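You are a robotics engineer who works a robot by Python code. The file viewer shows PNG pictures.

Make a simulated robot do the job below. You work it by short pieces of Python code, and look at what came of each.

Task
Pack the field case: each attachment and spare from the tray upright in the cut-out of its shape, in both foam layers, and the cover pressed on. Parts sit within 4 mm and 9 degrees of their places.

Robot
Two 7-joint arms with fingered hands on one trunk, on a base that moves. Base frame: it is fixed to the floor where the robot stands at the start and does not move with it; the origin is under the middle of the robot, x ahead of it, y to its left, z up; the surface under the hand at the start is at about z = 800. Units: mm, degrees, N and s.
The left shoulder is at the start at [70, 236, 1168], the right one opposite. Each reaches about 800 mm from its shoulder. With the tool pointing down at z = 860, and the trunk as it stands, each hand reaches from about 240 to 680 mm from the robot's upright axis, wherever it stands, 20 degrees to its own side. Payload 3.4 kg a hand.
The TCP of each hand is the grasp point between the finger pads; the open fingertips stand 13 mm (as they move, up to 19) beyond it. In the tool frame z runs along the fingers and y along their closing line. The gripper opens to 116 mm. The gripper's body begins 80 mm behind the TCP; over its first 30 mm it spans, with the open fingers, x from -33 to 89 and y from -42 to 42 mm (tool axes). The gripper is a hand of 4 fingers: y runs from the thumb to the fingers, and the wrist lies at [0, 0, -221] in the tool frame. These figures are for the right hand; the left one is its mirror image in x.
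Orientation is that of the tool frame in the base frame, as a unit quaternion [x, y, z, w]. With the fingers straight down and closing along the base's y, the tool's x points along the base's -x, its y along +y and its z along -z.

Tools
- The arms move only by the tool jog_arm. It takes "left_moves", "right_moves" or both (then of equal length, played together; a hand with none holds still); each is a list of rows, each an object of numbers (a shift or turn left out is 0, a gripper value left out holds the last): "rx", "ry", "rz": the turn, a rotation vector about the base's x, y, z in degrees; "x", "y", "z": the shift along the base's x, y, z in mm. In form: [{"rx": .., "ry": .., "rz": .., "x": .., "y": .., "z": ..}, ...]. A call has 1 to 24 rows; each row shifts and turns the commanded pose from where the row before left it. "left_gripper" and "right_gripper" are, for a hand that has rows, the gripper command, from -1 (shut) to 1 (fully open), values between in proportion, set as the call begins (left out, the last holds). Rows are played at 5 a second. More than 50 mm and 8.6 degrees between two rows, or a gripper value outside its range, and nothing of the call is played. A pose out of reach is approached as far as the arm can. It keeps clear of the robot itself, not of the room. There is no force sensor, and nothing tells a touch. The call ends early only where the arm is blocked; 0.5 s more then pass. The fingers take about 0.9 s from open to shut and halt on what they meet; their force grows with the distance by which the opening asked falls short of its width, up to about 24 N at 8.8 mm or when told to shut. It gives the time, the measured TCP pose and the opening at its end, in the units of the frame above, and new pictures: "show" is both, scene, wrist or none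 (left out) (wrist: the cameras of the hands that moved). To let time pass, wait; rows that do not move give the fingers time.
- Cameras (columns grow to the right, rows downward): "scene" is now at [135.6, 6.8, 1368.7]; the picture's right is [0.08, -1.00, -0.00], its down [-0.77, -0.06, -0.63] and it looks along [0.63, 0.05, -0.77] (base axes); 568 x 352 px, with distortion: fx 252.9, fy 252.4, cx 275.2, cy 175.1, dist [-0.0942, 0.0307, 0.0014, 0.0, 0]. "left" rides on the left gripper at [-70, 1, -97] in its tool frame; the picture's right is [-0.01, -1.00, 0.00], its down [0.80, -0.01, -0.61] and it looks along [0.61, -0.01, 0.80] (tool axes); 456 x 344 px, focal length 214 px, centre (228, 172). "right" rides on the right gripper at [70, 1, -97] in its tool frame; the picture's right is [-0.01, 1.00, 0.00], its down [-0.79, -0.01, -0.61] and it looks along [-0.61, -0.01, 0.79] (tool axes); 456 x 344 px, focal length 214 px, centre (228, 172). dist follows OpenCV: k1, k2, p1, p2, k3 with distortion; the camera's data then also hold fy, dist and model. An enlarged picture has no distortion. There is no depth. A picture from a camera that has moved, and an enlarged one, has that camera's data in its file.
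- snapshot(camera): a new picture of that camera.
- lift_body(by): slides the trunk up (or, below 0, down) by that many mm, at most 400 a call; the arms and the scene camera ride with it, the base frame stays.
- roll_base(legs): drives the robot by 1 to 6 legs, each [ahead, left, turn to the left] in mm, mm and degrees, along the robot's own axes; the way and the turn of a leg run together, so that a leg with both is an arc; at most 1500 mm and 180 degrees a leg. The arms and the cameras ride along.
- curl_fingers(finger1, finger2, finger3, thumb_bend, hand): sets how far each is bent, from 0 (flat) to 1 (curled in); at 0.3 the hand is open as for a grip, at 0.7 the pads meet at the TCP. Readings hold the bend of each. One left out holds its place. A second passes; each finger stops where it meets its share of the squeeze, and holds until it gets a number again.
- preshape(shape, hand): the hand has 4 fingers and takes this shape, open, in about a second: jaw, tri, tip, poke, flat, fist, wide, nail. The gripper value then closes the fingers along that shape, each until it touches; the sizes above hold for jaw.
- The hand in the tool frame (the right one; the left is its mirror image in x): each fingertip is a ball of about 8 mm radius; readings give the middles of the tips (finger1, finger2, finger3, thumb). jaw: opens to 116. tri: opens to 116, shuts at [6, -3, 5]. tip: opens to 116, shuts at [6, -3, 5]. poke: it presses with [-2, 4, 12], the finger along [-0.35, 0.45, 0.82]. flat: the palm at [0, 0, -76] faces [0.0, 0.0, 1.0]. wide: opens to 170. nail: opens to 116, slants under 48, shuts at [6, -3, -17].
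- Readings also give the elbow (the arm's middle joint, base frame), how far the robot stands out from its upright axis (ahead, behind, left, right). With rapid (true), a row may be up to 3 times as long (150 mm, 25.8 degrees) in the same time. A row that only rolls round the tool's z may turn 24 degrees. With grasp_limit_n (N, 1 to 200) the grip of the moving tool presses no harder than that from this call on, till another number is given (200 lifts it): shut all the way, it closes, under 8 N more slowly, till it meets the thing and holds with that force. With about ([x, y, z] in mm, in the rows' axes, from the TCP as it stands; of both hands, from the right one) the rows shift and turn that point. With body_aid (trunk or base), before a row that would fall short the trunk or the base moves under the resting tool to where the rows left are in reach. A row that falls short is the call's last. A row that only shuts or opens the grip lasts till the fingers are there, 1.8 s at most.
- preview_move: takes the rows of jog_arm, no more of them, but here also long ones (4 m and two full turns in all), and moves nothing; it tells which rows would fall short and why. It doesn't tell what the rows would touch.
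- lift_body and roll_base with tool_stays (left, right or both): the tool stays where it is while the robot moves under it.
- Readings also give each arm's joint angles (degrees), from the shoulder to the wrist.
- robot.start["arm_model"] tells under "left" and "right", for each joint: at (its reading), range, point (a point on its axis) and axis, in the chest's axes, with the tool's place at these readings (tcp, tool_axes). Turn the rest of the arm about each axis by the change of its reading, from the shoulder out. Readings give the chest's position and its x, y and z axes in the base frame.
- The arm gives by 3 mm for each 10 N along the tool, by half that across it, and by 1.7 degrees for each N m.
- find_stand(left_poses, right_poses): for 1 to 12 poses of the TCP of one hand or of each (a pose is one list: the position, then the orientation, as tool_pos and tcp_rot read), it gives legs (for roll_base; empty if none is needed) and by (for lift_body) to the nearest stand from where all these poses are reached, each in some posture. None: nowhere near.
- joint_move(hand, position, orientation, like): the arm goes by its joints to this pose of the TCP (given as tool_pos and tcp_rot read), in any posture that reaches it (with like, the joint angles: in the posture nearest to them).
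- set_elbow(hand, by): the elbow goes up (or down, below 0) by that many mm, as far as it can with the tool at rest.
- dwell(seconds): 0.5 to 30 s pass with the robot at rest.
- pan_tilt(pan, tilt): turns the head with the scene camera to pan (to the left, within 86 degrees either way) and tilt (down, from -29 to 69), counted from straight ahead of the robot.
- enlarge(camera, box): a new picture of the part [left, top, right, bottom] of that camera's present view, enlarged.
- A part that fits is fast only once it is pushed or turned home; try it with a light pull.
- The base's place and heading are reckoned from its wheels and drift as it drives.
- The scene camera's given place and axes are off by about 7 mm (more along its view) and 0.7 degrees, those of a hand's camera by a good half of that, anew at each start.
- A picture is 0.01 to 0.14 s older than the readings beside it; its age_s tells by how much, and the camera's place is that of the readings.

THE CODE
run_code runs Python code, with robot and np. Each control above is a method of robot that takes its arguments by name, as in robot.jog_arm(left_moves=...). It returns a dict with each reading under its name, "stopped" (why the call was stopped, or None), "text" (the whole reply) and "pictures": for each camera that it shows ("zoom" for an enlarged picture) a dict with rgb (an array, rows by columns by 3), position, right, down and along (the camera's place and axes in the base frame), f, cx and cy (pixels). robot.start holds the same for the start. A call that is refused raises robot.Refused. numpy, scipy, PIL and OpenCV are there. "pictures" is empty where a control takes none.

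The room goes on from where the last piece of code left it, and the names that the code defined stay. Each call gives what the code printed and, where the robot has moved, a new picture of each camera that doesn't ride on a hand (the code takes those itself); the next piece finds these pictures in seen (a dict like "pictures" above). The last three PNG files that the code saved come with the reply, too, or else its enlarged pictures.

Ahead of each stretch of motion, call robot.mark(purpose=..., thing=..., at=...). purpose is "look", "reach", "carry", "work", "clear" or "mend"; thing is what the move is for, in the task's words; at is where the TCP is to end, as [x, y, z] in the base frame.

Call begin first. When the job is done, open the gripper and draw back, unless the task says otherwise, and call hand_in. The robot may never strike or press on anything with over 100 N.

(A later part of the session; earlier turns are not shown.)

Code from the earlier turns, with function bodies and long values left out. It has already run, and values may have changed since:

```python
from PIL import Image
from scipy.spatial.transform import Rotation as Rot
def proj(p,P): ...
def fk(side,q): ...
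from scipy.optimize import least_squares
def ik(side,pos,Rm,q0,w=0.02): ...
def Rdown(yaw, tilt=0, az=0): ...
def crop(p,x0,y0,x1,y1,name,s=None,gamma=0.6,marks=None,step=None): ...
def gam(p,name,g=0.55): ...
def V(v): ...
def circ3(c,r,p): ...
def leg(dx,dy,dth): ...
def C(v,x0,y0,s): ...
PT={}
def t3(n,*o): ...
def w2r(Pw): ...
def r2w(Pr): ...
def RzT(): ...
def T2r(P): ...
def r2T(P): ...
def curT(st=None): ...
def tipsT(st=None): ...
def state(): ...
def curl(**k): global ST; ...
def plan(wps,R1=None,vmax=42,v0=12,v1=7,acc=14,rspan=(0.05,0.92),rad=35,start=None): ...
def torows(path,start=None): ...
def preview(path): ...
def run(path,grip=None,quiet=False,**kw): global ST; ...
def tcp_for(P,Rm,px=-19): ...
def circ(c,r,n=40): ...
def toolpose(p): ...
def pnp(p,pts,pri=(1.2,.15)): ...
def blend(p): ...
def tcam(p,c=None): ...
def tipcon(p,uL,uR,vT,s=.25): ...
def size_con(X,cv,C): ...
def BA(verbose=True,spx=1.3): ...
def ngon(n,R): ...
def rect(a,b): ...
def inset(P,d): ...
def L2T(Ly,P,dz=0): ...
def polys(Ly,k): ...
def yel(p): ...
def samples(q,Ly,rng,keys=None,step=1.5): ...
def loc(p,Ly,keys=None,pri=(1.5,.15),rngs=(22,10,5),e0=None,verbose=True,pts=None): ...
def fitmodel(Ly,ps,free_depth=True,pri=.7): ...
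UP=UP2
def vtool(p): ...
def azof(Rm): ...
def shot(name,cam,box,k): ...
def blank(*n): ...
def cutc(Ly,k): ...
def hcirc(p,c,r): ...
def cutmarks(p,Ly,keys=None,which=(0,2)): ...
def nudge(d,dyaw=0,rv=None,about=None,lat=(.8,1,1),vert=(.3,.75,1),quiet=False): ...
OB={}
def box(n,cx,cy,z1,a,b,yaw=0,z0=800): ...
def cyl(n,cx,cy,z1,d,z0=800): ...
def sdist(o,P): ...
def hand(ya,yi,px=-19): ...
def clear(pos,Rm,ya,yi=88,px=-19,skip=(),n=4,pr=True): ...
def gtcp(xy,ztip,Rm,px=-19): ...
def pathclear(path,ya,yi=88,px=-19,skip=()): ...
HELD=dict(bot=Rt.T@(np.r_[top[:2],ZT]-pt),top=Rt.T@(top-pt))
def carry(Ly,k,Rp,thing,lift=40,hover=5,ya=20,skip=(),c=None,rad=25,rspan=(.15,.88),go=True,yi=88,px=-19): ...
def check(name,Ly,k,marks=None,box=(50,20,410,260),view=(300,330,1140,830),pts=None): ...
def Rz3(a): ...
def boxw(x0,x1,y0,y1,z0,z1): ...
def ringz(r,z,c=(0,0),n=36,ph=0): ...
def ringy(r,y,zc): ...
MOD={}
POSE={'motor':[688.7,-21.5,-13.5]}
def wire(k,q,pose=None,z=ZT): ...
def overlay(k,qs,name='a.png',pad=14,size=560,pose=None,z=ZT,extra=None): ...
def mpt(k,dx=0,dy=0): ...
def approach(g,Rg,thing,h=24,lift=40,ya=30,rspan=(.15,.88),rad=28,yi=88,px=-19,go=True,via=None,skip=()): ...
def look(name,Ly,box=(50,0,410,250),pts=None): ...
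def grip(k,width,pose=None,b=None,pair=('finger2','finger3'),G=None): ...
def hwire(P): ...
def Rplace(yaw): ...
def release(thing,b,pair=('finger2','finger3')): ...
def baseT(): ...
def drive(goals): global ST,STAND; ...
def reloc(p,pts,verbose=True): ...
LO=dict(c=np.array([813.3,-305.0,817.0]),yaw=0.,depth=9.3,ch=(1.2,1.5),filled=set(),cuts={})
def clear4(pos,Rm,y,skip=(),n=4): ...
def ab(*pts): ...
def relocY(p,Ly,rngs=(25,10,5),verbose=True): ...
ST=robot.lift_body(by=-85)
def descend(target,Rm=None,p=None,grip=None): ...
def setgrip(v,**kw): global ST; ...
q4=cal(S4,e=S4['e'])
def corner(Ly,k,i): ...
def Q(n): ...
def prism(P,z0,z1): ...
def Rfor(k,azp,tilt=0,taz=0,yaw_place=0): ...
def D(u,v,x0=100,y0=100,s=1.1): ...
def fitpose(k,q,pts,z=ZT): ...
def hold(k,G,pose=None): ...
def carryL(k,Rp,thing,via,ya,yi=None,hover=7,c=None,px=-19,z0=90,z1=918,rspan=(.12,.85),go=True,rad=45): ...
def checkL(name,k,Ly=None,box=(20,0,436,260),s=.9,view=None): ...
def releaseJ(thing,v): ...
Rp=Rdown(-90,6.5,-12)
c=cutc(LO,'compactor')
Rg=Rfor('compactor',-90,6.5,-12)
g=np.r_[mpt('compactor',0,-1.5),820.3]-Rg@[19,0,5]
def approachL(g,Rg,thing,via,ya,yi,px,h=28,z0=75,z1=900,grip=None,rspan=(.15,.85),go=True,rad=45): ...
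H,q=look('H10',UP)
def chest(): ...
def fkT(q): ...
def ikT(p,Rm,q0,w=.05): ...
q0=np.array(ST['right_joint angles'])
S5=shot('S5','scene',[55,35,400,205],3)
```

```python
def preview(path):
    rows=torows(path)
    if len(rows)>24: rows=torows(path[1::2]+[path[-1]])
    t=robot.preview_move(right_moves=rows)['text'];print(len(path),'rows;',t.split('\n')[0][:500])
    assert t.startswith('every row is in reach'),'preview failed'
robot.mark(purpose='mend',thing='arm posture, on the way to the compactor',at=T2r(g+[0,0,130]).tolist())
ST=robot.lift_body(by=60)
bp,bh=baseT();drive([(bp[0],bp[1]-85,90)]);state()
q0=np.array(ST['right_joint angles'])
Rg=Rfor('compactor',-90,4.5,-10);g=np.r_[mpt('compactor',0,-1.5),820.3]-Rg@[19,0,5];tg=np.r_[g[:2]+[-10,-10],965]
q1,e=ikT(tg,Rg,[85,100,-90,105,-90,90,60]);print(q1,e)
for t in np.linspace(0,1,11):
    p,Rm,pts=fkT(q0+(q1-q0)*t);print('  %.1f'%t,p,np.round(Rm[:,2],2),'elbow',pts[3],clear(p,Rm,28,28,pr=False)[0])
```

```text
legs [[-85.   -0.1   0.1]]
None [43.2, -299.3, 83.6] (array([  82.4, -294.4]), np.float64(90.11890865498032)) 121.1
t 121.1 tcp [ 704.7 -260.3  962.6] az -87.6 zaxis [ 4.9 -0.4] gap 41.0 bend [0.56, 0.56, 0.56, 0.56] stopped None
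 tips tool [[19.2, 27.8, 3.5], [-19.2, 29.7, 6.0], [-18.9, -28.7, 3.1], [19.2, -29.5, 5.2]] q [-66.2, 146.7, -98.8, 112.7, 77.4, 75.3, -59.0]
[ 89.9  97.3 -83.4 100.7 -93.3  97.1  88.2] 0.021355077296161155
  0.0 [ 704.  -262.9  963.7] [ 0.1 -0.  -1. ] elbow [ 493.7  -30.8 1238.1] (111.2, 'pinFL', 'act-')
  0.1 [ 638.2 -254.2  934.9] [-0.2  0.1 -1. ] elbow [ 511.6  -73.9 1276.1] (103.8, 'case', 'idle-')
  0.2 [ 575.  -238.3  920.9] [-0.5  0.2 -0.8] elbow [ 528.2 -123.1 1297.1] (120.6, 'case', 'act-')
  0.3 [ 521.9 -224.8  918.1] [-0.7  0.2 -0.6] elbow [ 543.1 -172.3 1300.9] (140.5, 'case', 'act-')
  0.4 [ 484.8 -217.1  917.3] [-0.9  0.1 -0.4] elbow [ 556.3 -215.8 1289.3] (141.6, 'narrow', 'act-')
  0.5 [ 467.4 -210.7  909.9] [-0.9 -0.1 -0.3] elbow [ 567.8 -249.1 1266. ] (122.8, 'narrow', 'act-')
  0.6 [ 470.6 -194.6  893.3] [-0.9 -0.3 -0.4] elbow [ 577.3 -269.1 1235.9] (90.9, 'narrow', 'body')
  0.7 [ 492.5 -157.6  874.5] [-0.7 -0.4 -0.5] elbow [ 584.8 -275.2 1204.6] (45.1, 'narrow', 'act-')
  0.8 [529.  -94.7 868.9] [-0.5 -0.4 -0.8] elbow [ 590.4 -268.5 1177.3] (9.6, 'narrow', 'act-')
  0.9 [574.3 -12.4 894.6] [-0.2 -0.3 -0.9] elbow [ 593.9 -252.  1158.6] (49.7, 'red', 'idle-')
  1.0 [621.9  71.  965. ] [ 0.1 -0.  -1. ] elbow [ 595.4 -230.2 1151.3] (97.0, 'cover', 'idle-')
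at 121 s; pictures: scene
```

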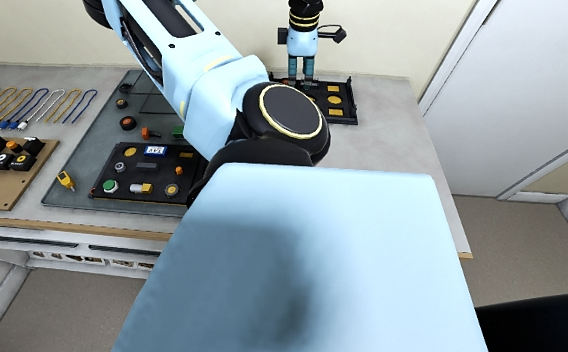

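```python
hov=g+[0,0,28]
for via in ([],[[780,-250,965]],[[840,-250,965]],[[870,-240,965],[860,-120,965]],[[800,-380,965],[850,-300,965],[830,-100,965]],[[760,-230,900],[700,-130,900]]):
    path=plan(via+[np.r_[hov[:2]+[20,-20],950],hov],Rg,v0=10,v1=4,acc=13,vmax=47,rad=45)
    rows=torows(path)[:24];print(via,len(path),robot.preview_move(right_moves=rows)['text'].split('\n')[0][:260])
Image.fromarray(np.zeros((4,4,3),np.uint8)).save('a.png')
```

```text
[] 13 right hand would fall short: row 1, 2, 3, 4, 5, 6, 7, 8, 9, 10 (row 1: joint 1, 2 at its end (1 is at the shoulder); short by 9.0 mm and 0.0 degrees; another posture of the arm reaches the last pose; with body_aid the robot looks for a place from which the row
[[780, -250, 965]] 14 right hand would fall short: row 4, 5, 6, 7, 8, 9, 10, 11 (row 4: joint 1, 2 at its end (1 is at the shoulder); short by 5.0 mm and 0.0 degrees; another posture of the arm reaches the last pose; with body_aid the robot looks for a place from which the rows are
[[840, -250, 965]] 16 every row is in reach
[[870, -240, 965], [860, -120, 965]] 17 every row is in reach
[[800, -380, 965], [850, -300, 965], [830, -100, 965]] 20 every row is in reach
[[760, -230, 900], [700, -130, 900]] 14 every row is in reach
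at 121 s; pictures: scene
```

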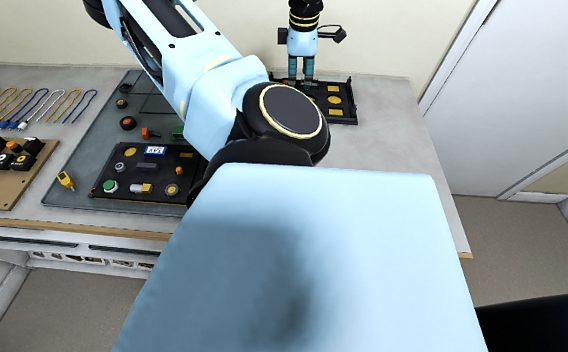

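```python
S6=shot('S6','scene',[255,65,375,135],5);yel(S6);relocY(S6,LO,rngs=(14,7,4))
path=plan([[845,-250,965],np.r_[hov[:2]+[20,-20],950],hov],Rg,v0=10,v1=4,acc=13,vmax=44,rad=45);pathclear(path,28,28,19);preview(path)
robot.mark(purpose='reach',thing='compactor on the tray',at=T2r(g).tolist());run(path)
H,q=look('H10',UP);crop(H,100,0,1340,850,'a.png',s=1.1,marks=wire('compactor',q)+wire('ripper',q)+cutmarks(H,UP,which=(0,)));
```

```text
n 246 med 0.11 drift [ 5.41 -2.28  2.92] -> [ 5.21 -3.8   3.01] e [ 0.01 -0.06 -0.09  0.08  0.01 -0.01] base (array([  82.79, -295.81]), np.float64(90.20626779416344))
path clearance [108.7, 108.8, 105.9, 105.5, 91.8, 95.0, 89.6, 81.8, 63.8, 61.9, 61.9, 60.5, 56.8, 45.3, 39.5, 24.2, 16.4] (15.0, 'compactor', 'act+')
17 rows; every row is in reach
t 125.3 tcp [631.6  82.3 853.4] az -85.0 zaxis [ 4.7 -0.3] gap 41.0 bend [0.56, 0.56, 0.56, 0.56] stopped None
 tips tool [[19.2, 27.8, 3.5], [-19.2, 29.7, 6.0], [-18.9, -28.7, 3.1], [19.2, -29.5, 5.2]] q [-27.6, 132.8, -25.3, 96.2, -43.7, 39.4, 72.0]
 err [-0.2  1.4  0.4] [ 0.1 -0.2  0.1]
loc n 54 med|r| 0.22 e [ 0.22 -0.93 -0.   -0.26 -0.45  0.01] {'sw_far': 17, 'servo': 37}
vision tcp [633.   81.2 853.8] az -85.2 tilt [5.  0.1]
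at 125 s; pictures: scene, a.png
```

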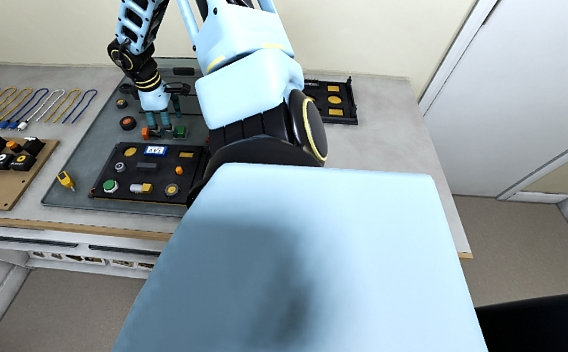

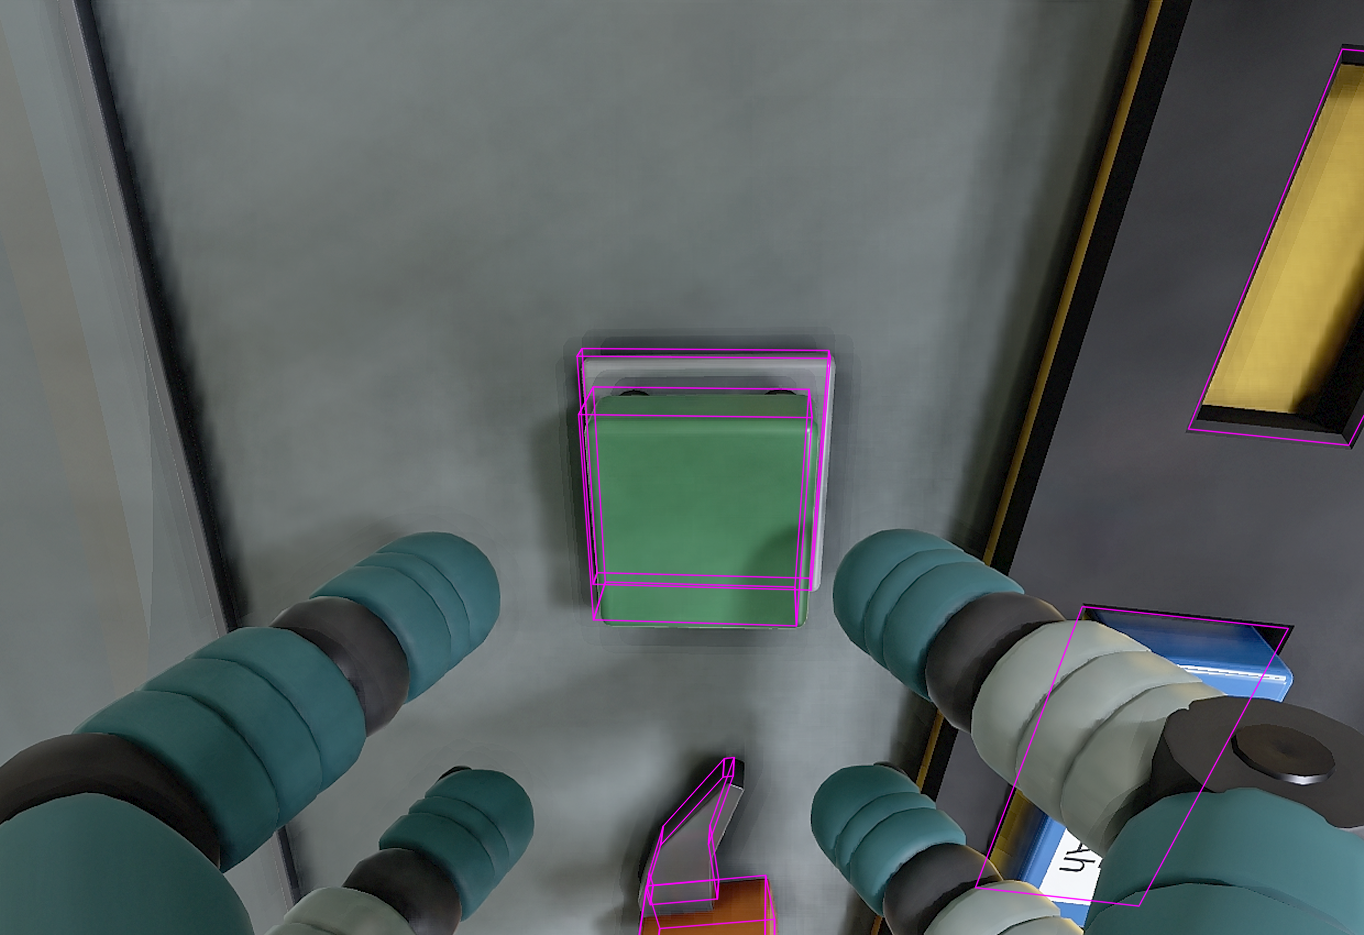

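```python
print(r2T(ST['right_elbow']))
robot.mark(purpose='mend',thing='arm posture',at=ST['right_tool_pos'])
ST=robot.set_elbow(hand='right',by=-130);state();print(r2T(ST['right_elbow']))
H,q=look('H10',UP);crop(H,450,200,1050,700,'a.png',s=2,marks=wire('compactor',q));
```

```text
[ 528.5 -118.6 1291.9]
t 127.1 tcp [631.8  82.4 853.2] az -85.0 zaxis [ 4.6 -0.3] gap 41.4 bend [0.56, 0.56, 0.56, 0.56] stopped None
 tips tool [[19.2, 27.8, 3.5], [-19.2, 29.7, 6.0], [-18.9, -28.7, 3.1], [19.2, -29.5, 5.2]] q [23.3, 97.4, -40.7, 96.3, -89.7, 72.7, 88.3]
[ 593.4 -209.6 1164.4]
loc n 56 med|r| 0.25 e [ 0.13 -1.41 -0.54 -0.22 -0.49  0.01] {'sw_far': 19, 'servo': 37}
vision tcp [633.4  81.2 853.2] az -85.2 tilt [ 5.  -0.1]
at 127 s; pictures: scene, a.png
```

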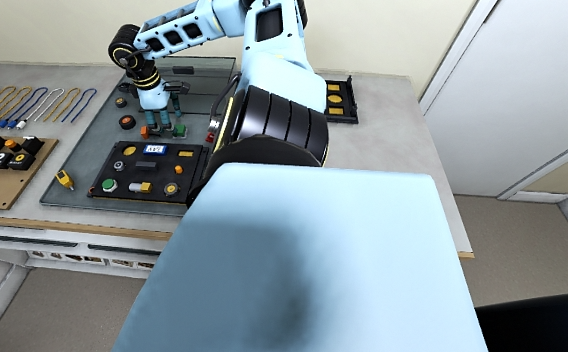

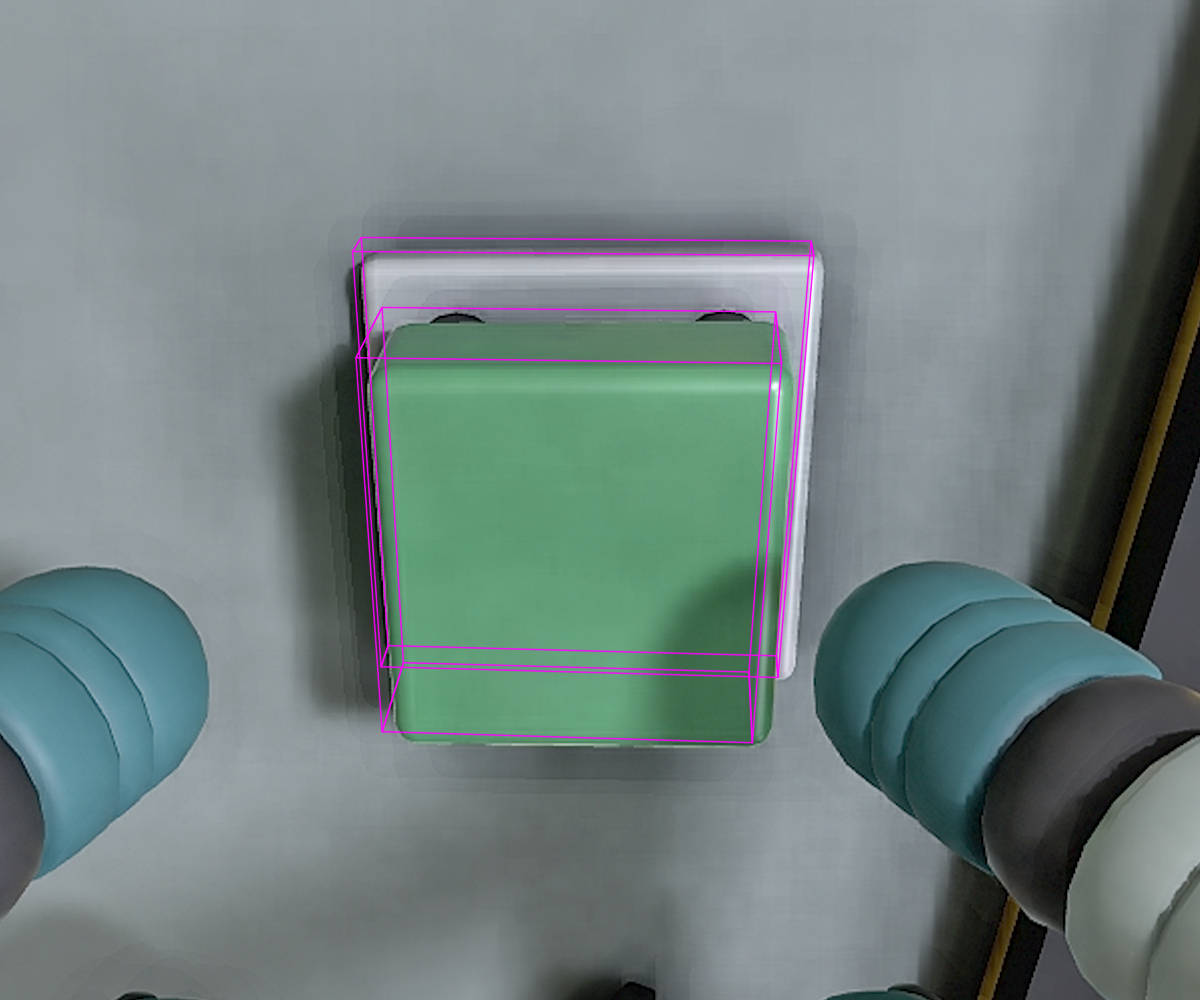

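```python
POSE['compactor']=[632.6,64.0,5.6]
Rg=Rfor('compactor',-90,4.5,-10);g=np.r_[mpt('compactor',0,-1),820.6]-Rg@[19,0,4.5]
descend(g,Rg,H)
setgrip(-1,grasp_limit_n=15)
G,qg=look('G10',UP,box=(80,0,420,250));crop(G,250,100,950,750,'b.png',s=1.3,marks=wire('compactor',qg));
hold('compactor',G);del OB['compactor'],OB['compplate']
carryL('compactor',Rplace(0),'compactor to its cut-out in the lower layer',[[740,-60,935],[850,-290,925]],21,8,px=19,z0=95,z1=905,go=False)
```

```text
shift [ -2.9   0.8 -28.4] turn [-0.   0.   0.8]
t 128.3 tcp [628.5  79.9 825.2] az -84.5 zaxis [ 4.6 -0.3] gap 41.4 bend [0.56, 0.56, 0.56, 0.56] stopped None
 tips tool [[19.2, 27.8, 3.5], [-19.2, 29.7, 6.0], [-18.9, -28.7, 3.1], [19.2, -29.5, 5.2]] q [21.5, 94.9, -42.1, 95.2, -92.0, 69.7, 88.6]
 err [-0.4 -3.3  0.4] [-0.   0.  -0.3]
t 129.6 tcp [628.7  79.9 825.1] az -84.5 zaxis [ 4.6 -0.3] gap 25.5 bend [0.58, 0.66, 0.65, 0.59] stopped None
 tips tool [[19.0, 24.9, 5.7], [-19.1, 13.4, 4.5], [-19.0, -13.9, 4.1], [19.1, -21.7, 4.5]] q [21.5, 94.9, -42.1, 95.2, -92.0, 69.7, 88.6]
loc n 32 med|r| 0.06 e [-0.49 -0.1   0.86  0.   -0.01 -0.  ] {'servo': 32}
vision tcp [630.6  80.9 824.1] az -84.5 tilt [ 4.6 -0.4]
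held [16.7  1.3 20.1]
path clearance [8.5, 20.6, 39.1, 51.9, 45.5, 35.7, 36.2, 37.1, 42.2, 59.3, 66.3, 78.2, 73.1, 61.6, 50.2, 27.9, 11.7, 7.3] (7.1, 'wide', 'idle+')
part clearance [8, 27, 58, 76, 53, 34, 32, 50, 69, 67, 87, 74, 64, 57, 54, 27, 11, 7]
18 rows; every row is in reach
at 130 s; pictures: scene, b.png
```

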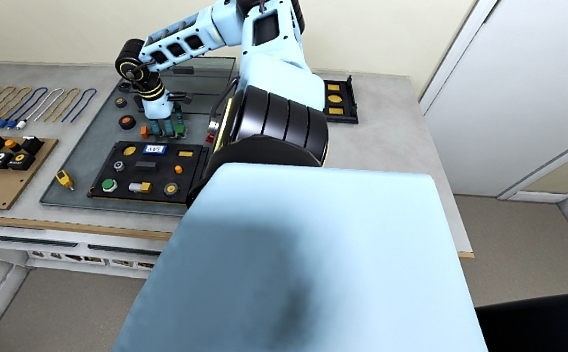

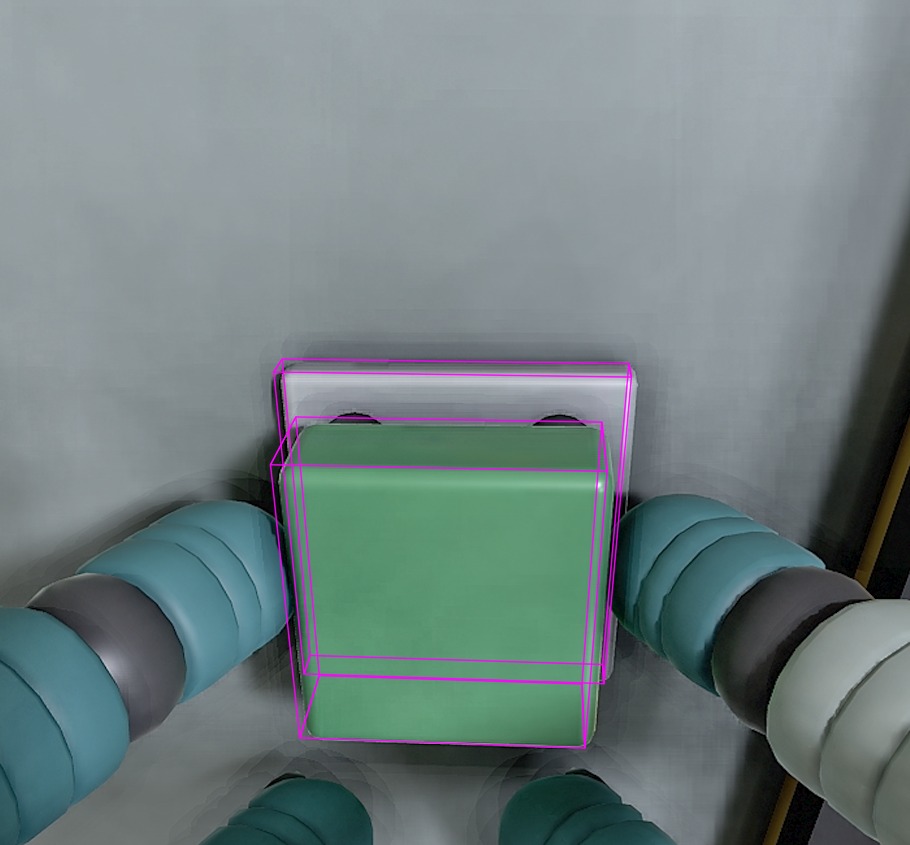

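```python
curl(finger1=0.72,thumb_bend=0.72)
t=np.array(ST['right_fingertips']);print('gap',t[0,1]-t[3,1]-16)
HELD['bot']+=np.array([-.4,.6,0])
carryL('compactor',Rplace(0),'compactor to its cut-out in the lower layer',[[740,-60,935],[850,-290,925]],21,13,px=19,z0=95,z1=905)
P=checkL('P10','compactor',view=(280,0,1400,800))
```

```text
t 130.5 tcp [630.2  80.3 827.4] az -84.5 zaxis [ 4.6 -0.3] gap 28.6 bend [0.58, 0.69, 0.68, 0.67] stopped None
 tips tool [[18.9, 25.4, 6.7], [-18.6, 8.5, 4.9], [-19.2, -10.6, 3.9], [19.0, -18.0, 7.8]] q [21.6, 94.9, -42.0, 95.2, -92.0, 70.0, 88.5]
gap 27.4
path clearance [10.6, 23.1, 41.8, 51.6, 45.8, 36.6, 36.8, 36.5, 41.9, 59.2, 66.6, 75.2, 73.0, 61.3, 49.5, 27.3, 11.5, 7.6] (7.5, 'wide', 'idle+')
part clearance [10, 29, 61, 76, 53, 35, 32, 50, 68, 67, 87, 74, 64, 57, 54, 27, 11, 7]
18 rows; every row is in reach
t 134.5 tcp [ 869.4 -366.6  845.4] az -89.7 zaxis [ 4.4 -0.7] gap 28.5 bend [0.57, 0.69, 0.68, 0.68] stopped None
 tips tool [[18.1, 27.2, 7.0], [-18.6, 8.5, 4.9], [-19.2, -10.6, 3.9], [19.0, -16.9, 8.4]] q [76.1, 124.4, -118.6, 46.2, -55.5, 64.1, 3.2]
 err [-0.3  1.1 -2.5] [0.1 0.1 0.4]
loc n 121 med|r| 0.47 e [ 1.79  1.97 -0.54  0.03 -0.02 -0.11] {'wheel_mid': 18, 'narrow': 9, 'ripper': 20, 'medium': 46, 'hammer': 3, 'compactor': 25}
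vision tcp [ 867.1 -365.2  846.6] az -89.6 tilt [ 4.5 -0.8] | bottom - cut [-2.4  2.5  5.7] yaw 0.5
at 135 s; pictures: scene, a.png
```

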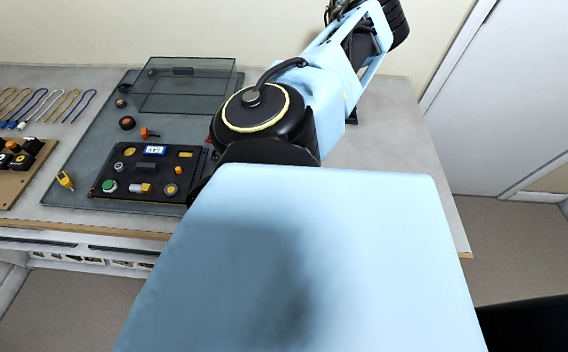

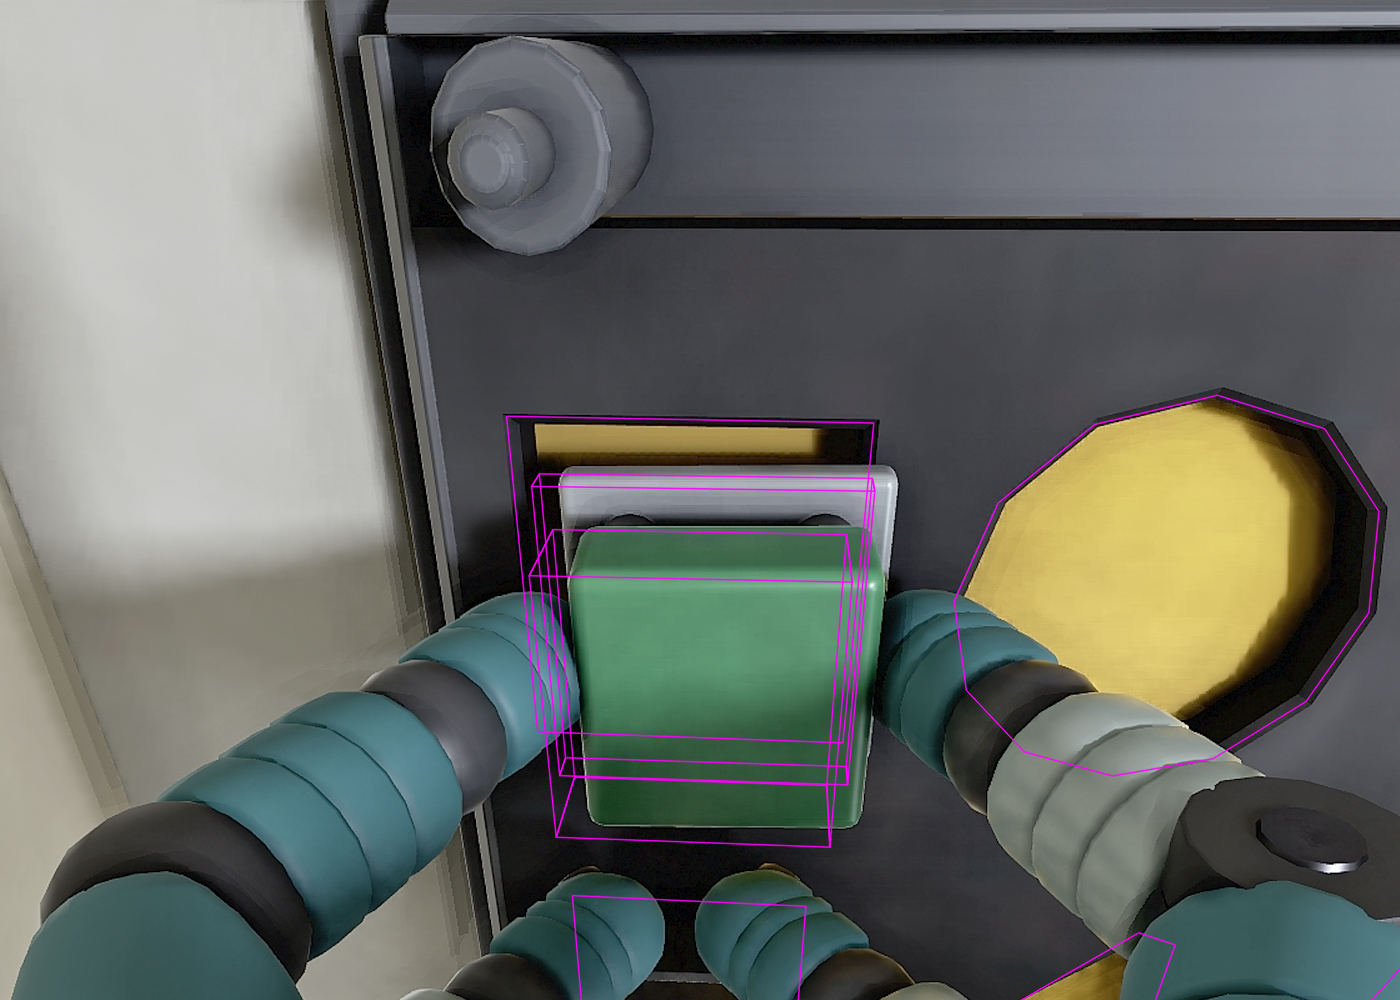

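```python
def fithand(P,pts,pri=(3,3,2,4,4,4)):
    M=np.array([a for a,_ in pts],float);uv=np.array([b for _,b in pts],float);t=tcam(P);b0,R0=HELD['bot'].copy(),HELD['R'].copy()
    piv=b0+R0@[0,0,15]
    def pose(x): dR=Rot.from_rotvec(np.radians(x[3:])).as_matrix();return piv+dR@(b0-piv)+x[:3],dR@R0
    def f(x): b,Rm=pose(x);return np.r_[(proj(t,M@Rm.T+b)-uv).ravel()/2.5,x/np.array(pri)]
    s=least_squares(f,np.zeros(6));HELD['bot'],HELD['R']=pose(s.x);print('in hand',s.x,'res',np.round(s.fun[:-6]*2.5,0))
def offs(P,Ly,k,c=None):
    pt,Rt=vtool(P);b=pt+Rt@HELD['bot']-(cutc(Ly,k) if c is None else c);Rm=Rt@HELD['R']
    t=np.array(ST['right_fingertips']);print('bottom - cut',b,'yaw %.1f'%azof(Rm),'part tilt',np.degrees(Rm[:2,2]),'tips above foam',(pt+t@Rt.T)[:,2]-8-Ly['c'][2]);return b
E=lambda u,v:D(u,v,280,0,1.25)
fithand(P,[((18.7,-18.7,4.5),E(557,477)),((-18.7,-18.7,4.5),E(898,477)),((18.7,-18.7,0),E(563,465)),((-18.7,-18.7,0),E(895,465)),((15.7,-15.7,22.5),E(565,567)),((-15.7,-15.7,22.5),E(888,569)),((15.7,15.7,22.5),E(587,829)),((-15.7,15.7,22.5),E(863,830))])
offs(P,LO,'compactor');crop(P,600,250,1100,750,'a.png',s=2,marks=cutmarks(P,LO,which=(0,))+hwire(P));
```

```text
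in hand [ 0.7  3.4  1.2  2.3  0.5 -0.2] res [-0.  1.  1.  0. -1.  0. -0. -1.  0.  0. -0. -1.  1. -0. -2.  1.]
bottom - cut [-5.   1.6  4.2] yaw 0.7 part tilt [-2.2  0.5] tips above foam [ 8.7 11.8 14.3 10.8]
at 135 s; pictures: a.png
```

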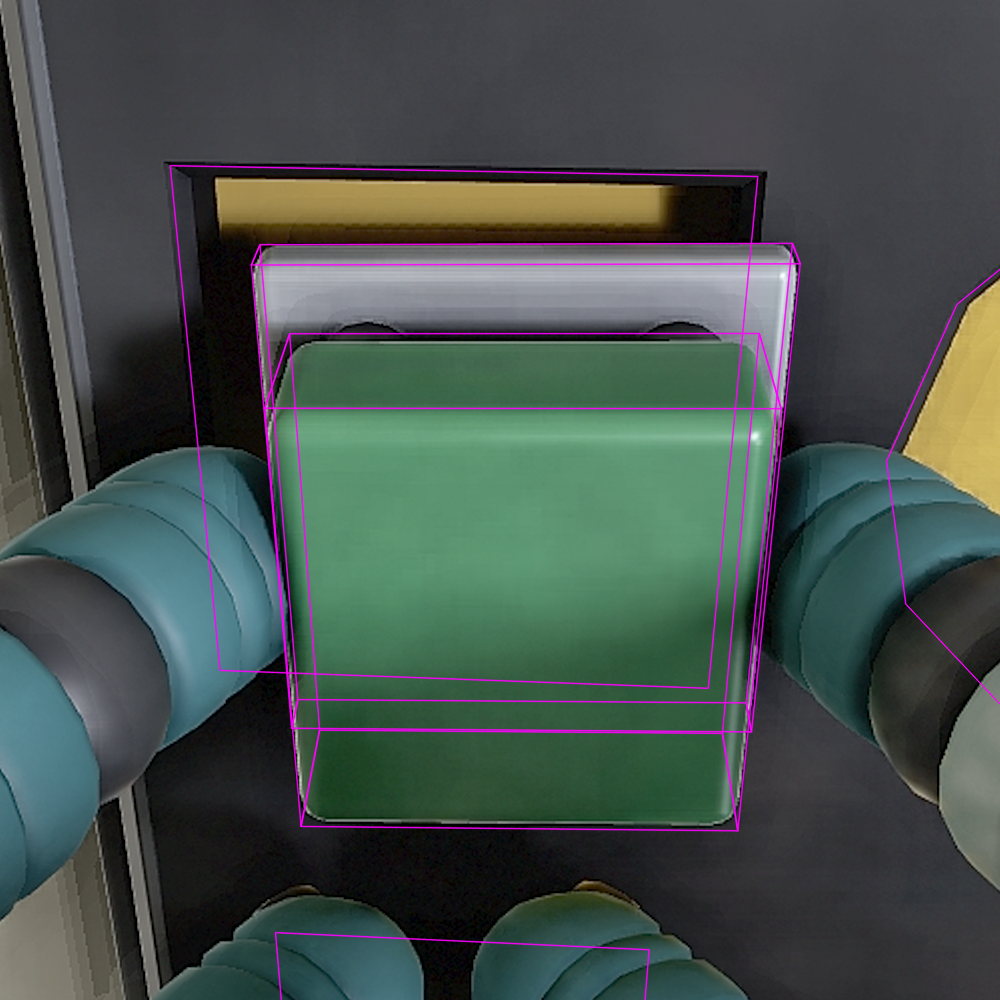

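```python
pt,Rt=vtool(P)
nudge([5,-1.6,-8.8],rv=np.radians([0,2,-.7]),about=Rt@HELD['bot'],lat=(.7,1,1,1,1),vert=(0,.05,.4,.8,1))
releaseJ('compactor',-0.22)
```

```text
t 135.8 tcp [ 874.1 -366.7  837.6] az -90.6 zaxis [ 2.6 -0.8] gap 28.5 bend [0.57, 0.69, 0.68, 0.68] stopped None
 tips tool [[18.1, 27.2, 7.0], [-18.6, 8.5, 4.9], [-19.2, -10.6, 3.9], [19.0, -16.9, 8.4]] q [83.0, 119.2, -124.3, 35.4, -54.3, 68.2, -0.1]
 err [-1.2  1.5  1.1] [-0.  -0.1 -0.3]
t 137.2 tcp [ 875.6 -368.6  836.4] az -90.6 zaxis [ 2.6 -1. ] gap 45.3 bend [0.54, 0.54, 0.55, 0.55] stopped None
 tips tool [[19.1, 31.4, 4.6], [-18.7, 31.0, 4.9], [-19.0, -30.7, 4.8], [19.3, -31.8, 4.5]] q [83.3, 119.1, -124.7, 35.2, -54.3, 68.2, -0.2]
at 137 s; pictures: scene, b.png
```

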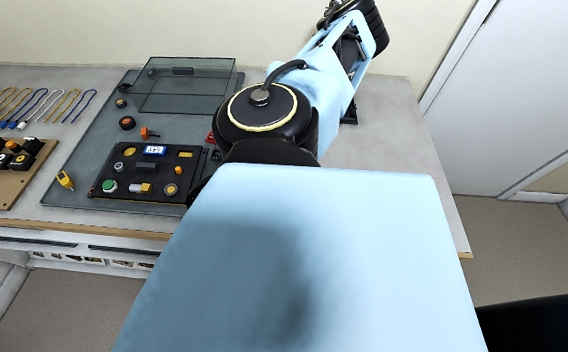

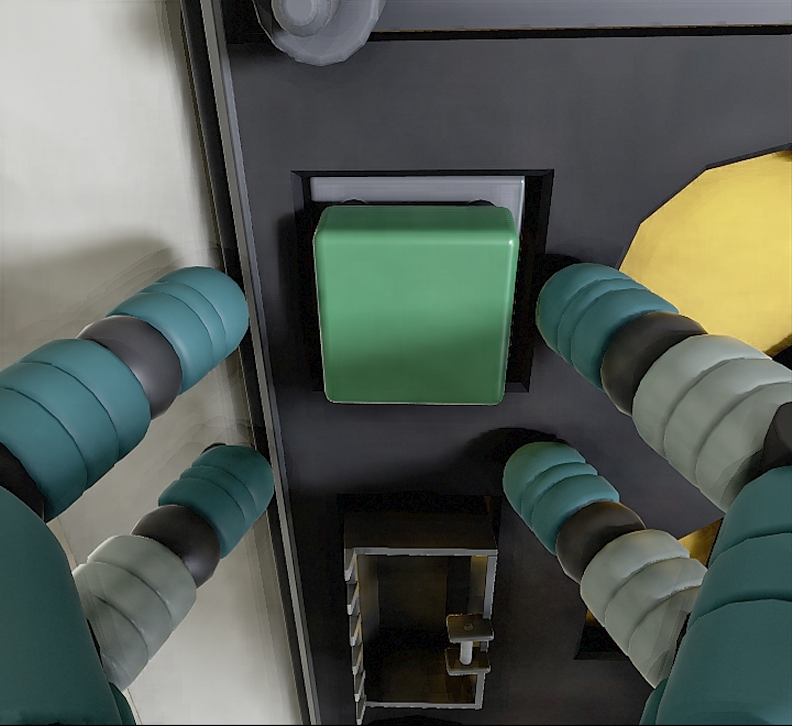

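```python
LO['filled'].add('compactor');c=cutc(LO,'compactor');box('compactor',c[0],c[1],835,37,37,0)
h7=Q('H7')
t3('hRa',(h7,1082,421),(V('S1'),117.2,684.6),(V('L0'),201.9,138.3));t3('hRb',(h7,1229,345),(V('S1'),85.2,715.3),(V('L0'),179.5,172.8))
t3('hFa',(h7,994,78),(V('S1'),180.2,750));t3('hTa',(h7,995,180),(V('S1'),171.6,733));t3('htip',(V('S1'),199.8,800.3),(V('L0'),295.9,238),(V('S0'),213,667))
print(np.linalg.norm(PT['hRa']-PT['hRb']),np.linalg.norm(PT['hRa']-PT['hTa']),np.linalg.norm(((PT['hRa']+PT['hRb'])/2-PT['htip'])[:2]))
MOD['hammer']=prism([(10.7,32.5),(10.7,-4.5),(7,-16),(-7,-16),(-10.7,-4.5),(-10.7,32.5)],0,21)+[ringy(2.8,-32.5,10)]
mid=(PT['hRa']+PT['hRb'])/2;d=(mid-PT['htip'])[:2];d/=np.linalg.norm(d);POSE['hammer']=list(mid[:2]-32.5*d)+[np.degrees(np.arctan2(d[1],d[0]))-90];print(POSE['hammer'])
overlay('hammer',[h7,V('L0'),V('S1')],'b.png',size=520)
print(LO['cuts']['hammer'],LO['cuts']['ripper'],LO['cuts']['red'])
```

```text
hRa [473.6 329.9 826. ] [0.5 0.1 0.6]
hRb [457.1 343.1 825. ] [0.5 0.2 0.5]
hFa [442.9 295.5 826.9] [0.1 0.1]
hTa [451.4 301.  826.2] [0.6 0.6]
htip [426.1 285.2 812.5] [1.  0.7 0.9]
21.13357275337775 36.394407852613 64.6624542467376
[np.float64(445.60335445406446), np.float64(310.7208418826764), np.float64(-37.40910124198039)]
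crop origin 709.0 -244.0 scale 0.692
crop origin 150.0 100.0 scale 2.938
crop origin 57.0 656.0 scale 2.971
[[-70.3  34.7]
 [-44.2  34.7]
 [-44.2  -4.2]
 [-52.4 -36.1]
 [-61.6 -36.1]
 [-70.3  -4.2]] [[-15.4  25.8]
 [ 16.9  25.8]
 [ 16.9   6.1]
 [  9.1  -9.3]
 [ -9.5 -28.2]
 [-15.4 -26.2]] [[-72.1 103.3]
 [-42.1  93.8]
 [-42.1  66.2]
 [-72.1  55.7]]
at 137 s; pictures: b.png
```

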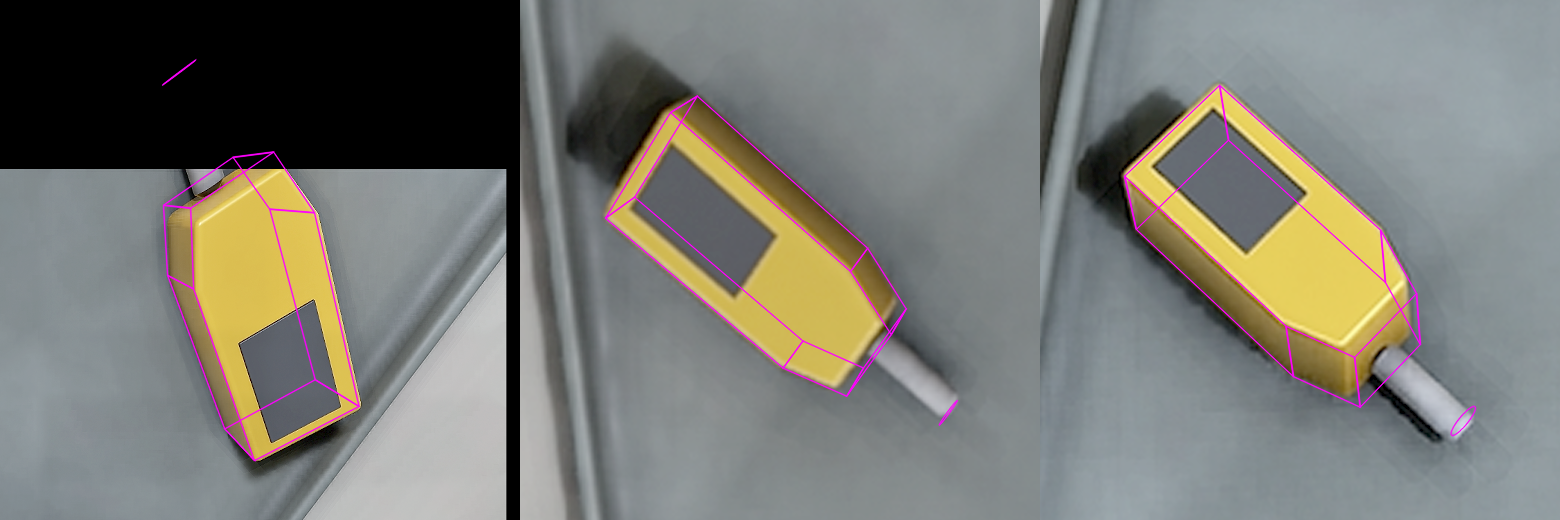

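```python
MOD['hammer']=prism([(10.7,32.5),(10.7,-4.2),(7,-14.3),(-7,-14.3),(-10.7,-4.2),(-10.7,32.5)],0,21.3)+[ringy(2.8,-32.5,9)]
box('hammer',*mpt('hammer',0,9),826,21.4,47,POSE['hammer'][2])
Rg=Rfor('hammer',-90,3,90);g=np.r_[mpt('hammer',0,8.5),820.3]-Rg@[0,0,4.5];clear4(g,Rg,24.5)
approachL(g,Rg,'breaker hammer on the tray',[[760,-130,925],[560,130,895]],31,31,-19,z1=890,z0=80)
H,q=look('H11',UP);crop(H,100,50,1340,900,'a.png',s=1.1,marks=wire('hammer',q));
```

```text
[(3.2, 'rimL', 'act+'), (5.5, 'hammer', 'act-'), (5.9, 'tray', 'idle+'), (37.8, 'strips', 'idle-')]
path clearance [-2.2, 6.6, 30.3, 43.9, 62.1, 68.3, 60.1, 51.9, 53.6, 30.4, 24.6, 20.3, 29.0, 51.4, 57.2, 50.0, 48.0, 50.8, 49.9, 51.9, 41.0, 29.3, 22.2] (20.3, 'cover', 'act-')
23 rows; every row is in reach
t 143.1 tcp [451.3 316.7 852.3] az -127.3 zaxis [2.  2.6] gap 45.3 bend [0.54, 0.54, 0.54, 0.55] stopped None
 tips tool [[18.8, 30.5, 5.4], [-18.7, 31.0, 4.9], [-19.0, -30.7, 4.8], [19.3, -31.8, 4.5]] q [62.2, 32.3, -40.2, 50.8, -131.9, 95.9, 132.4]
 err [ 0.6 -0.5 -0.5] [ 0.2 -0.1  0.1]
too few 0
vision tcp [451.9 316.1 852.3] az -127.3 tilt [2.  2.6]
at 143 s; pictures: scene, a.png
```

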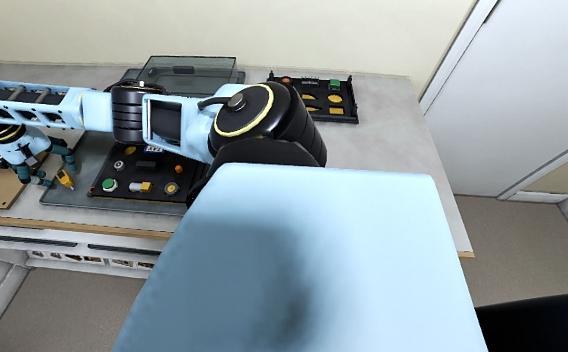

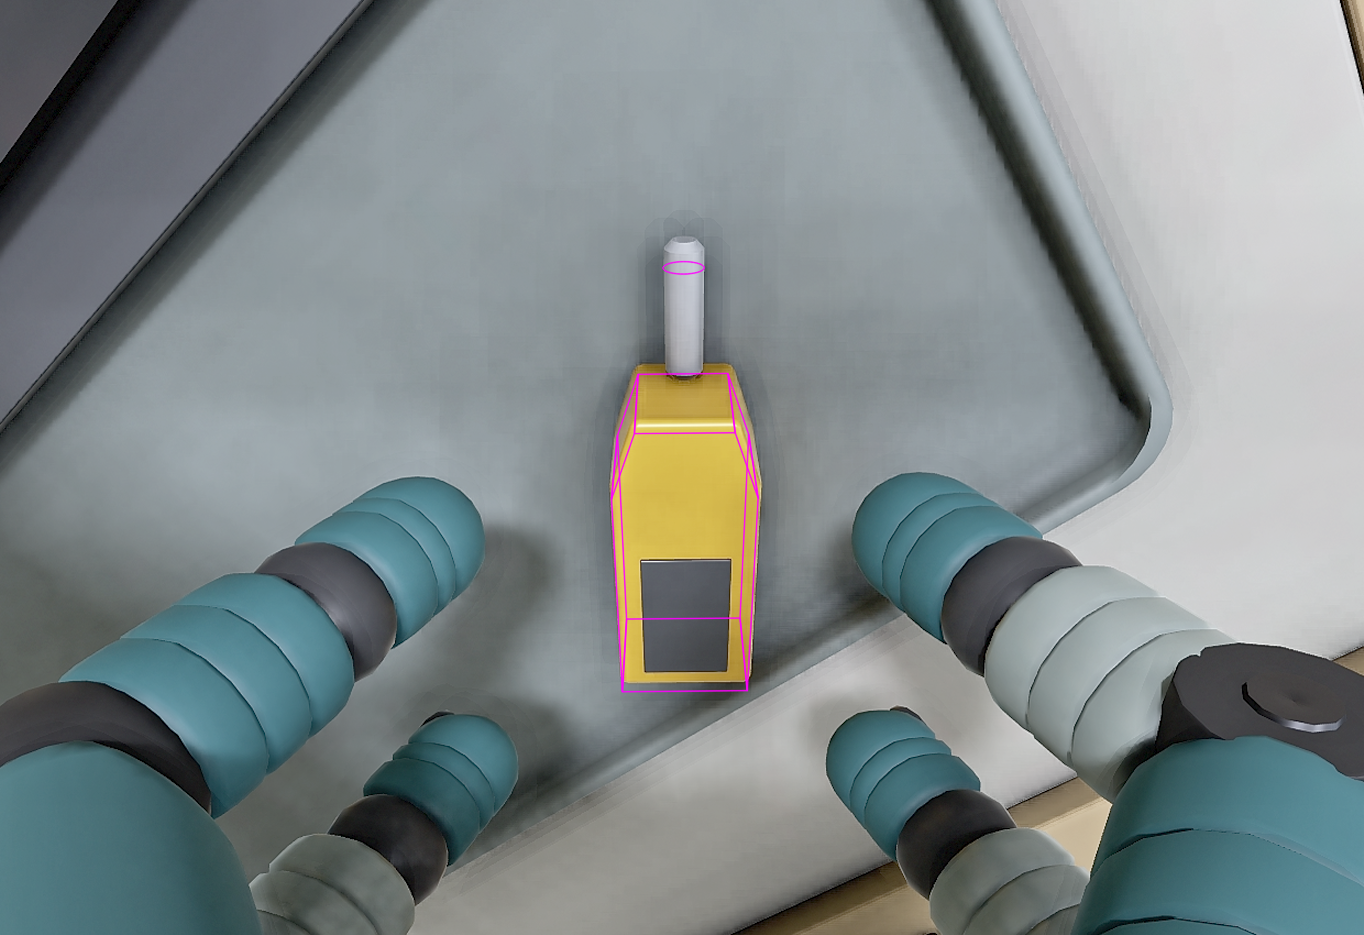

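```python
MOD['hammer'][-1]=ringy(2.8,-34,8)
E=lambda u,v:D(u,v,100,50,1.1)
fitpose('hammer',q,[((10.7,32.5,21.3),E(622,682)),((-10.7,32.5,21.3),E(750,682)),((7,-14.3,0),E(637,364)),((-7,-14.3,0),E(734,364)),((0,-34,8),E(684,240))])
Rg=Rfor('hammer',-90,3,90);g=np.r_[mpt('hammer',0,8.5),820.3]-Rg@[0,0,4.5]
descend(g,Rg,H,grip=-0.42)
setgrip(-1,grasp_limit_n=20)
G,qg=look('G11',None,box=(80,0,380,260));crop(G,300,100,900,900,'b.png',s=1.1,marks=wire('hammer',qg));
t=np.array(ST['right_fingertips']);assert 14<t[1,1]-t[2,1]-16<23
hold('hammer',G);del OB['hammer']
cH=L2T(LO,[-57.3,-0.2])[0]
carryL('hammer',Rplace(0),'breaker hammer to its cut-out in the lower layer',[[600,90,900],[690,-120,900]],18,c=cH,z0=70,z1=898,hover=6,go=False)
```

```text
hammer [445.6 310.7 -37.4] -> [444.3 309.6 -37.4] res [ 1.  2. -1.  1.  2. -1. -4. -1.  1.  0.]
shift [ -2.6   0.1 -27.5] turn [-0.   0.  -0.1]
t 144.4 tcp [447.7 318.1 825.1] az -127.5 zaxis [2.  2.7] gap 33.5 bend [0.59, 0.59, 0.58, 0.59] stopped None
 tips tool [[18.8, 24.8, 4.1], [-19.3, 24.8, 3.8], [-19.0, -25.1, 4.0], [18.9, -24.9, 4.8]] q [60.3, 30.5, -41.2, 47.3, -132.4, 91.2, 131.8]
 err [-1.   1.3  0.3] [ 0.2 -0.  -0. ]
t 145.6 tcp [447.5 318.4 824.7] az -127.3 zaxis [1.9 2.7] gap 16.2 bend [0.65, 0.65, 0.65, 0.66] stopped None
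 tips tool [[19.1, 15.3, 4.2], [-18.7, 16.6, 4.1], [-19.2, -16.5, 2.8], [19.1, -13.2, 4.5]] q [60.3, 30.5, -41.2, 47.3, -132.4, 91.2, 131.8]
vision tcp [447.6 318.2 824.6] az -127.3 tilt [2.  2.6]
held [10.  -2.7 19.8]
path clearance [6.5, 18.4, 43.0, 65.6, 62.0, 53.1, 53.1, 52.4, 54.5, 58.6, 58.4, 43.6, 29.3, 21.6, 36.6, 29.8, 32.1, 57.9, 42.2, 22.3, 12.3] (10.4, 'case', 'idle-')
part clearance [7, 26, 56, 69, 58, 50, 54, 50, 57, 68, 59, 57, 53, 69, 38, 39, 57, 50, 26, 10, 6]
21 rows; every row is in reach
at 146 s; pictures: scene, b.png
```

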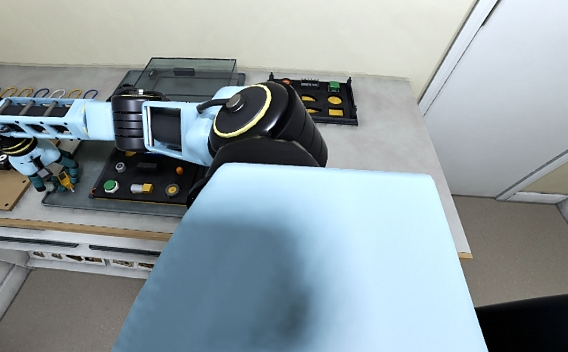

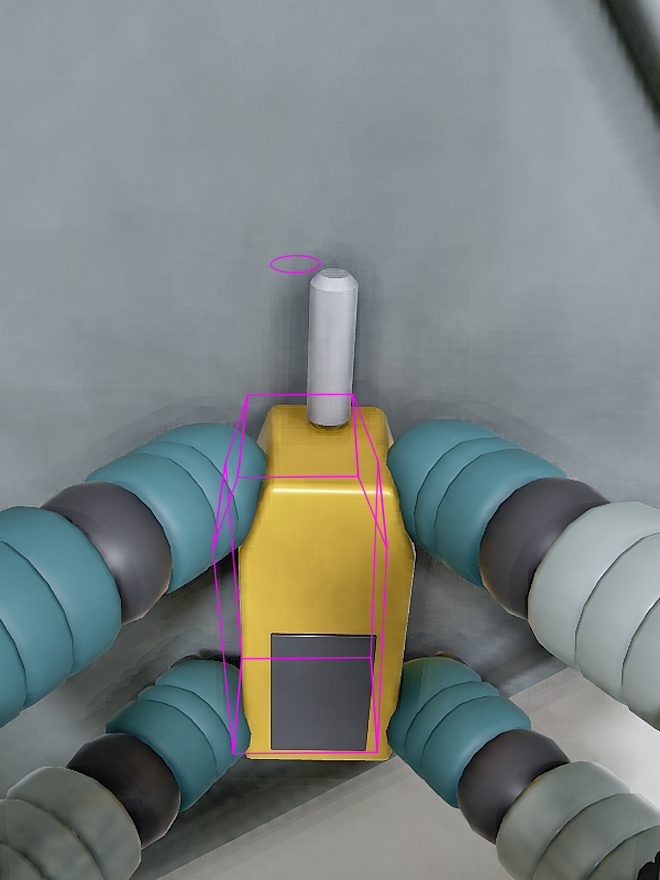

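```python
E=lambda u,v:D(u,v,300,100,1.1)
fithand(G,[((10.7,32.5,21.3),E(246,759)),((-10.7,32.5,21.3),E(391,760)),((7.3,-14.3,0),E(270,405)),((-7.3,-14.3,0),E(383,407)),((0,-34,8),E(334,273)),((7.3,-14.3,21.3),E(266,489)),((-7.3,-14.3,21.3),E(394,491))],pri=(4,4,.7,1,1,5))
print(HELD['bot'])
def Rlevel(yaw):
    """tool orientation that sets the held part upright at this yaw"""
    return Rz3(yaw)@HELD['R'].T
carryL('hammer',Rplace(0),'breaker hammer to its cut-out in the lower layer',[[600,90,900],[690,-120,900]],18,c=cH,z0=70,z1=898,hover=6)
P=checkL('P11','hammer',view=(280,0,1400,900));offs(P,LO,'hammer',cH);
```

```text
in hand [-1.3  3.2 -0.5  0.4  0.3  2. ] res [ 1.  0. -1.  1.  2. -2. -1. -1. -0.  3.  1. -1. -2. -1.]
[ 8.7  0.4 19.3]
path clearance [6.6, 18.5, 43.2, 65.6, 62.0, 53.1, 53.2, 52.7, 54.6, 59.2, 58.1, 43.3, 29.0, 22.2, 35.2, 29.3, 32.7, 57.6, 41.7, 21.7, 11.6] (9.7, 'case', 'idle-')
part clearance [7, 27, 57, 71, 59, 50, 56, 50, 56, 68, 60, 56, 55, 70, 40, 41, 58, 50, 26, 10, 6]
21 rows; every row is in reach
t 150.3 tcp [ 754.  -299.8  847.7] az -87.6 zaxis [-0.6  3.5] gap 16.3 bend [0.66, 0.65, 0.65, 0.66] stopped None
 tips tool [[19.0, 13.7, 3.7], [-18.7, 16.6, 4.1], [-19.2, -16.5, 2.8], [18.7, -12.2, 2.9]] q [59.8, 141.2, -109.8, 89.6, -56.3, 53.1, 19.7]
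 err [ 0.  -2.7  0.9] [-0.1  0.1  0.2]
loc n 99 med|r| 0.35 e [ 1.29  1.03 -1.07 -0.4  -0.12  0.02] {'wheel_mid': 18, 'narrow': 13, 'ripper': 9, 'medium': 23, 'hammer': 4, 'red': 32}
vision tcp [ 753.4 -299.7  849. ] az -87.7 tilt [-0.5  3.9] | bottom - cut [-0.7 -0.9  8.2] yaw 0.2
bottom - cut [-0.5 -2.5  8.2] yaw 0.2 part tilt [-0.  -0.3] tips above foam [15.1 17.3 18.5 15.8]
at 150 s; pictures: scene, a.png
```

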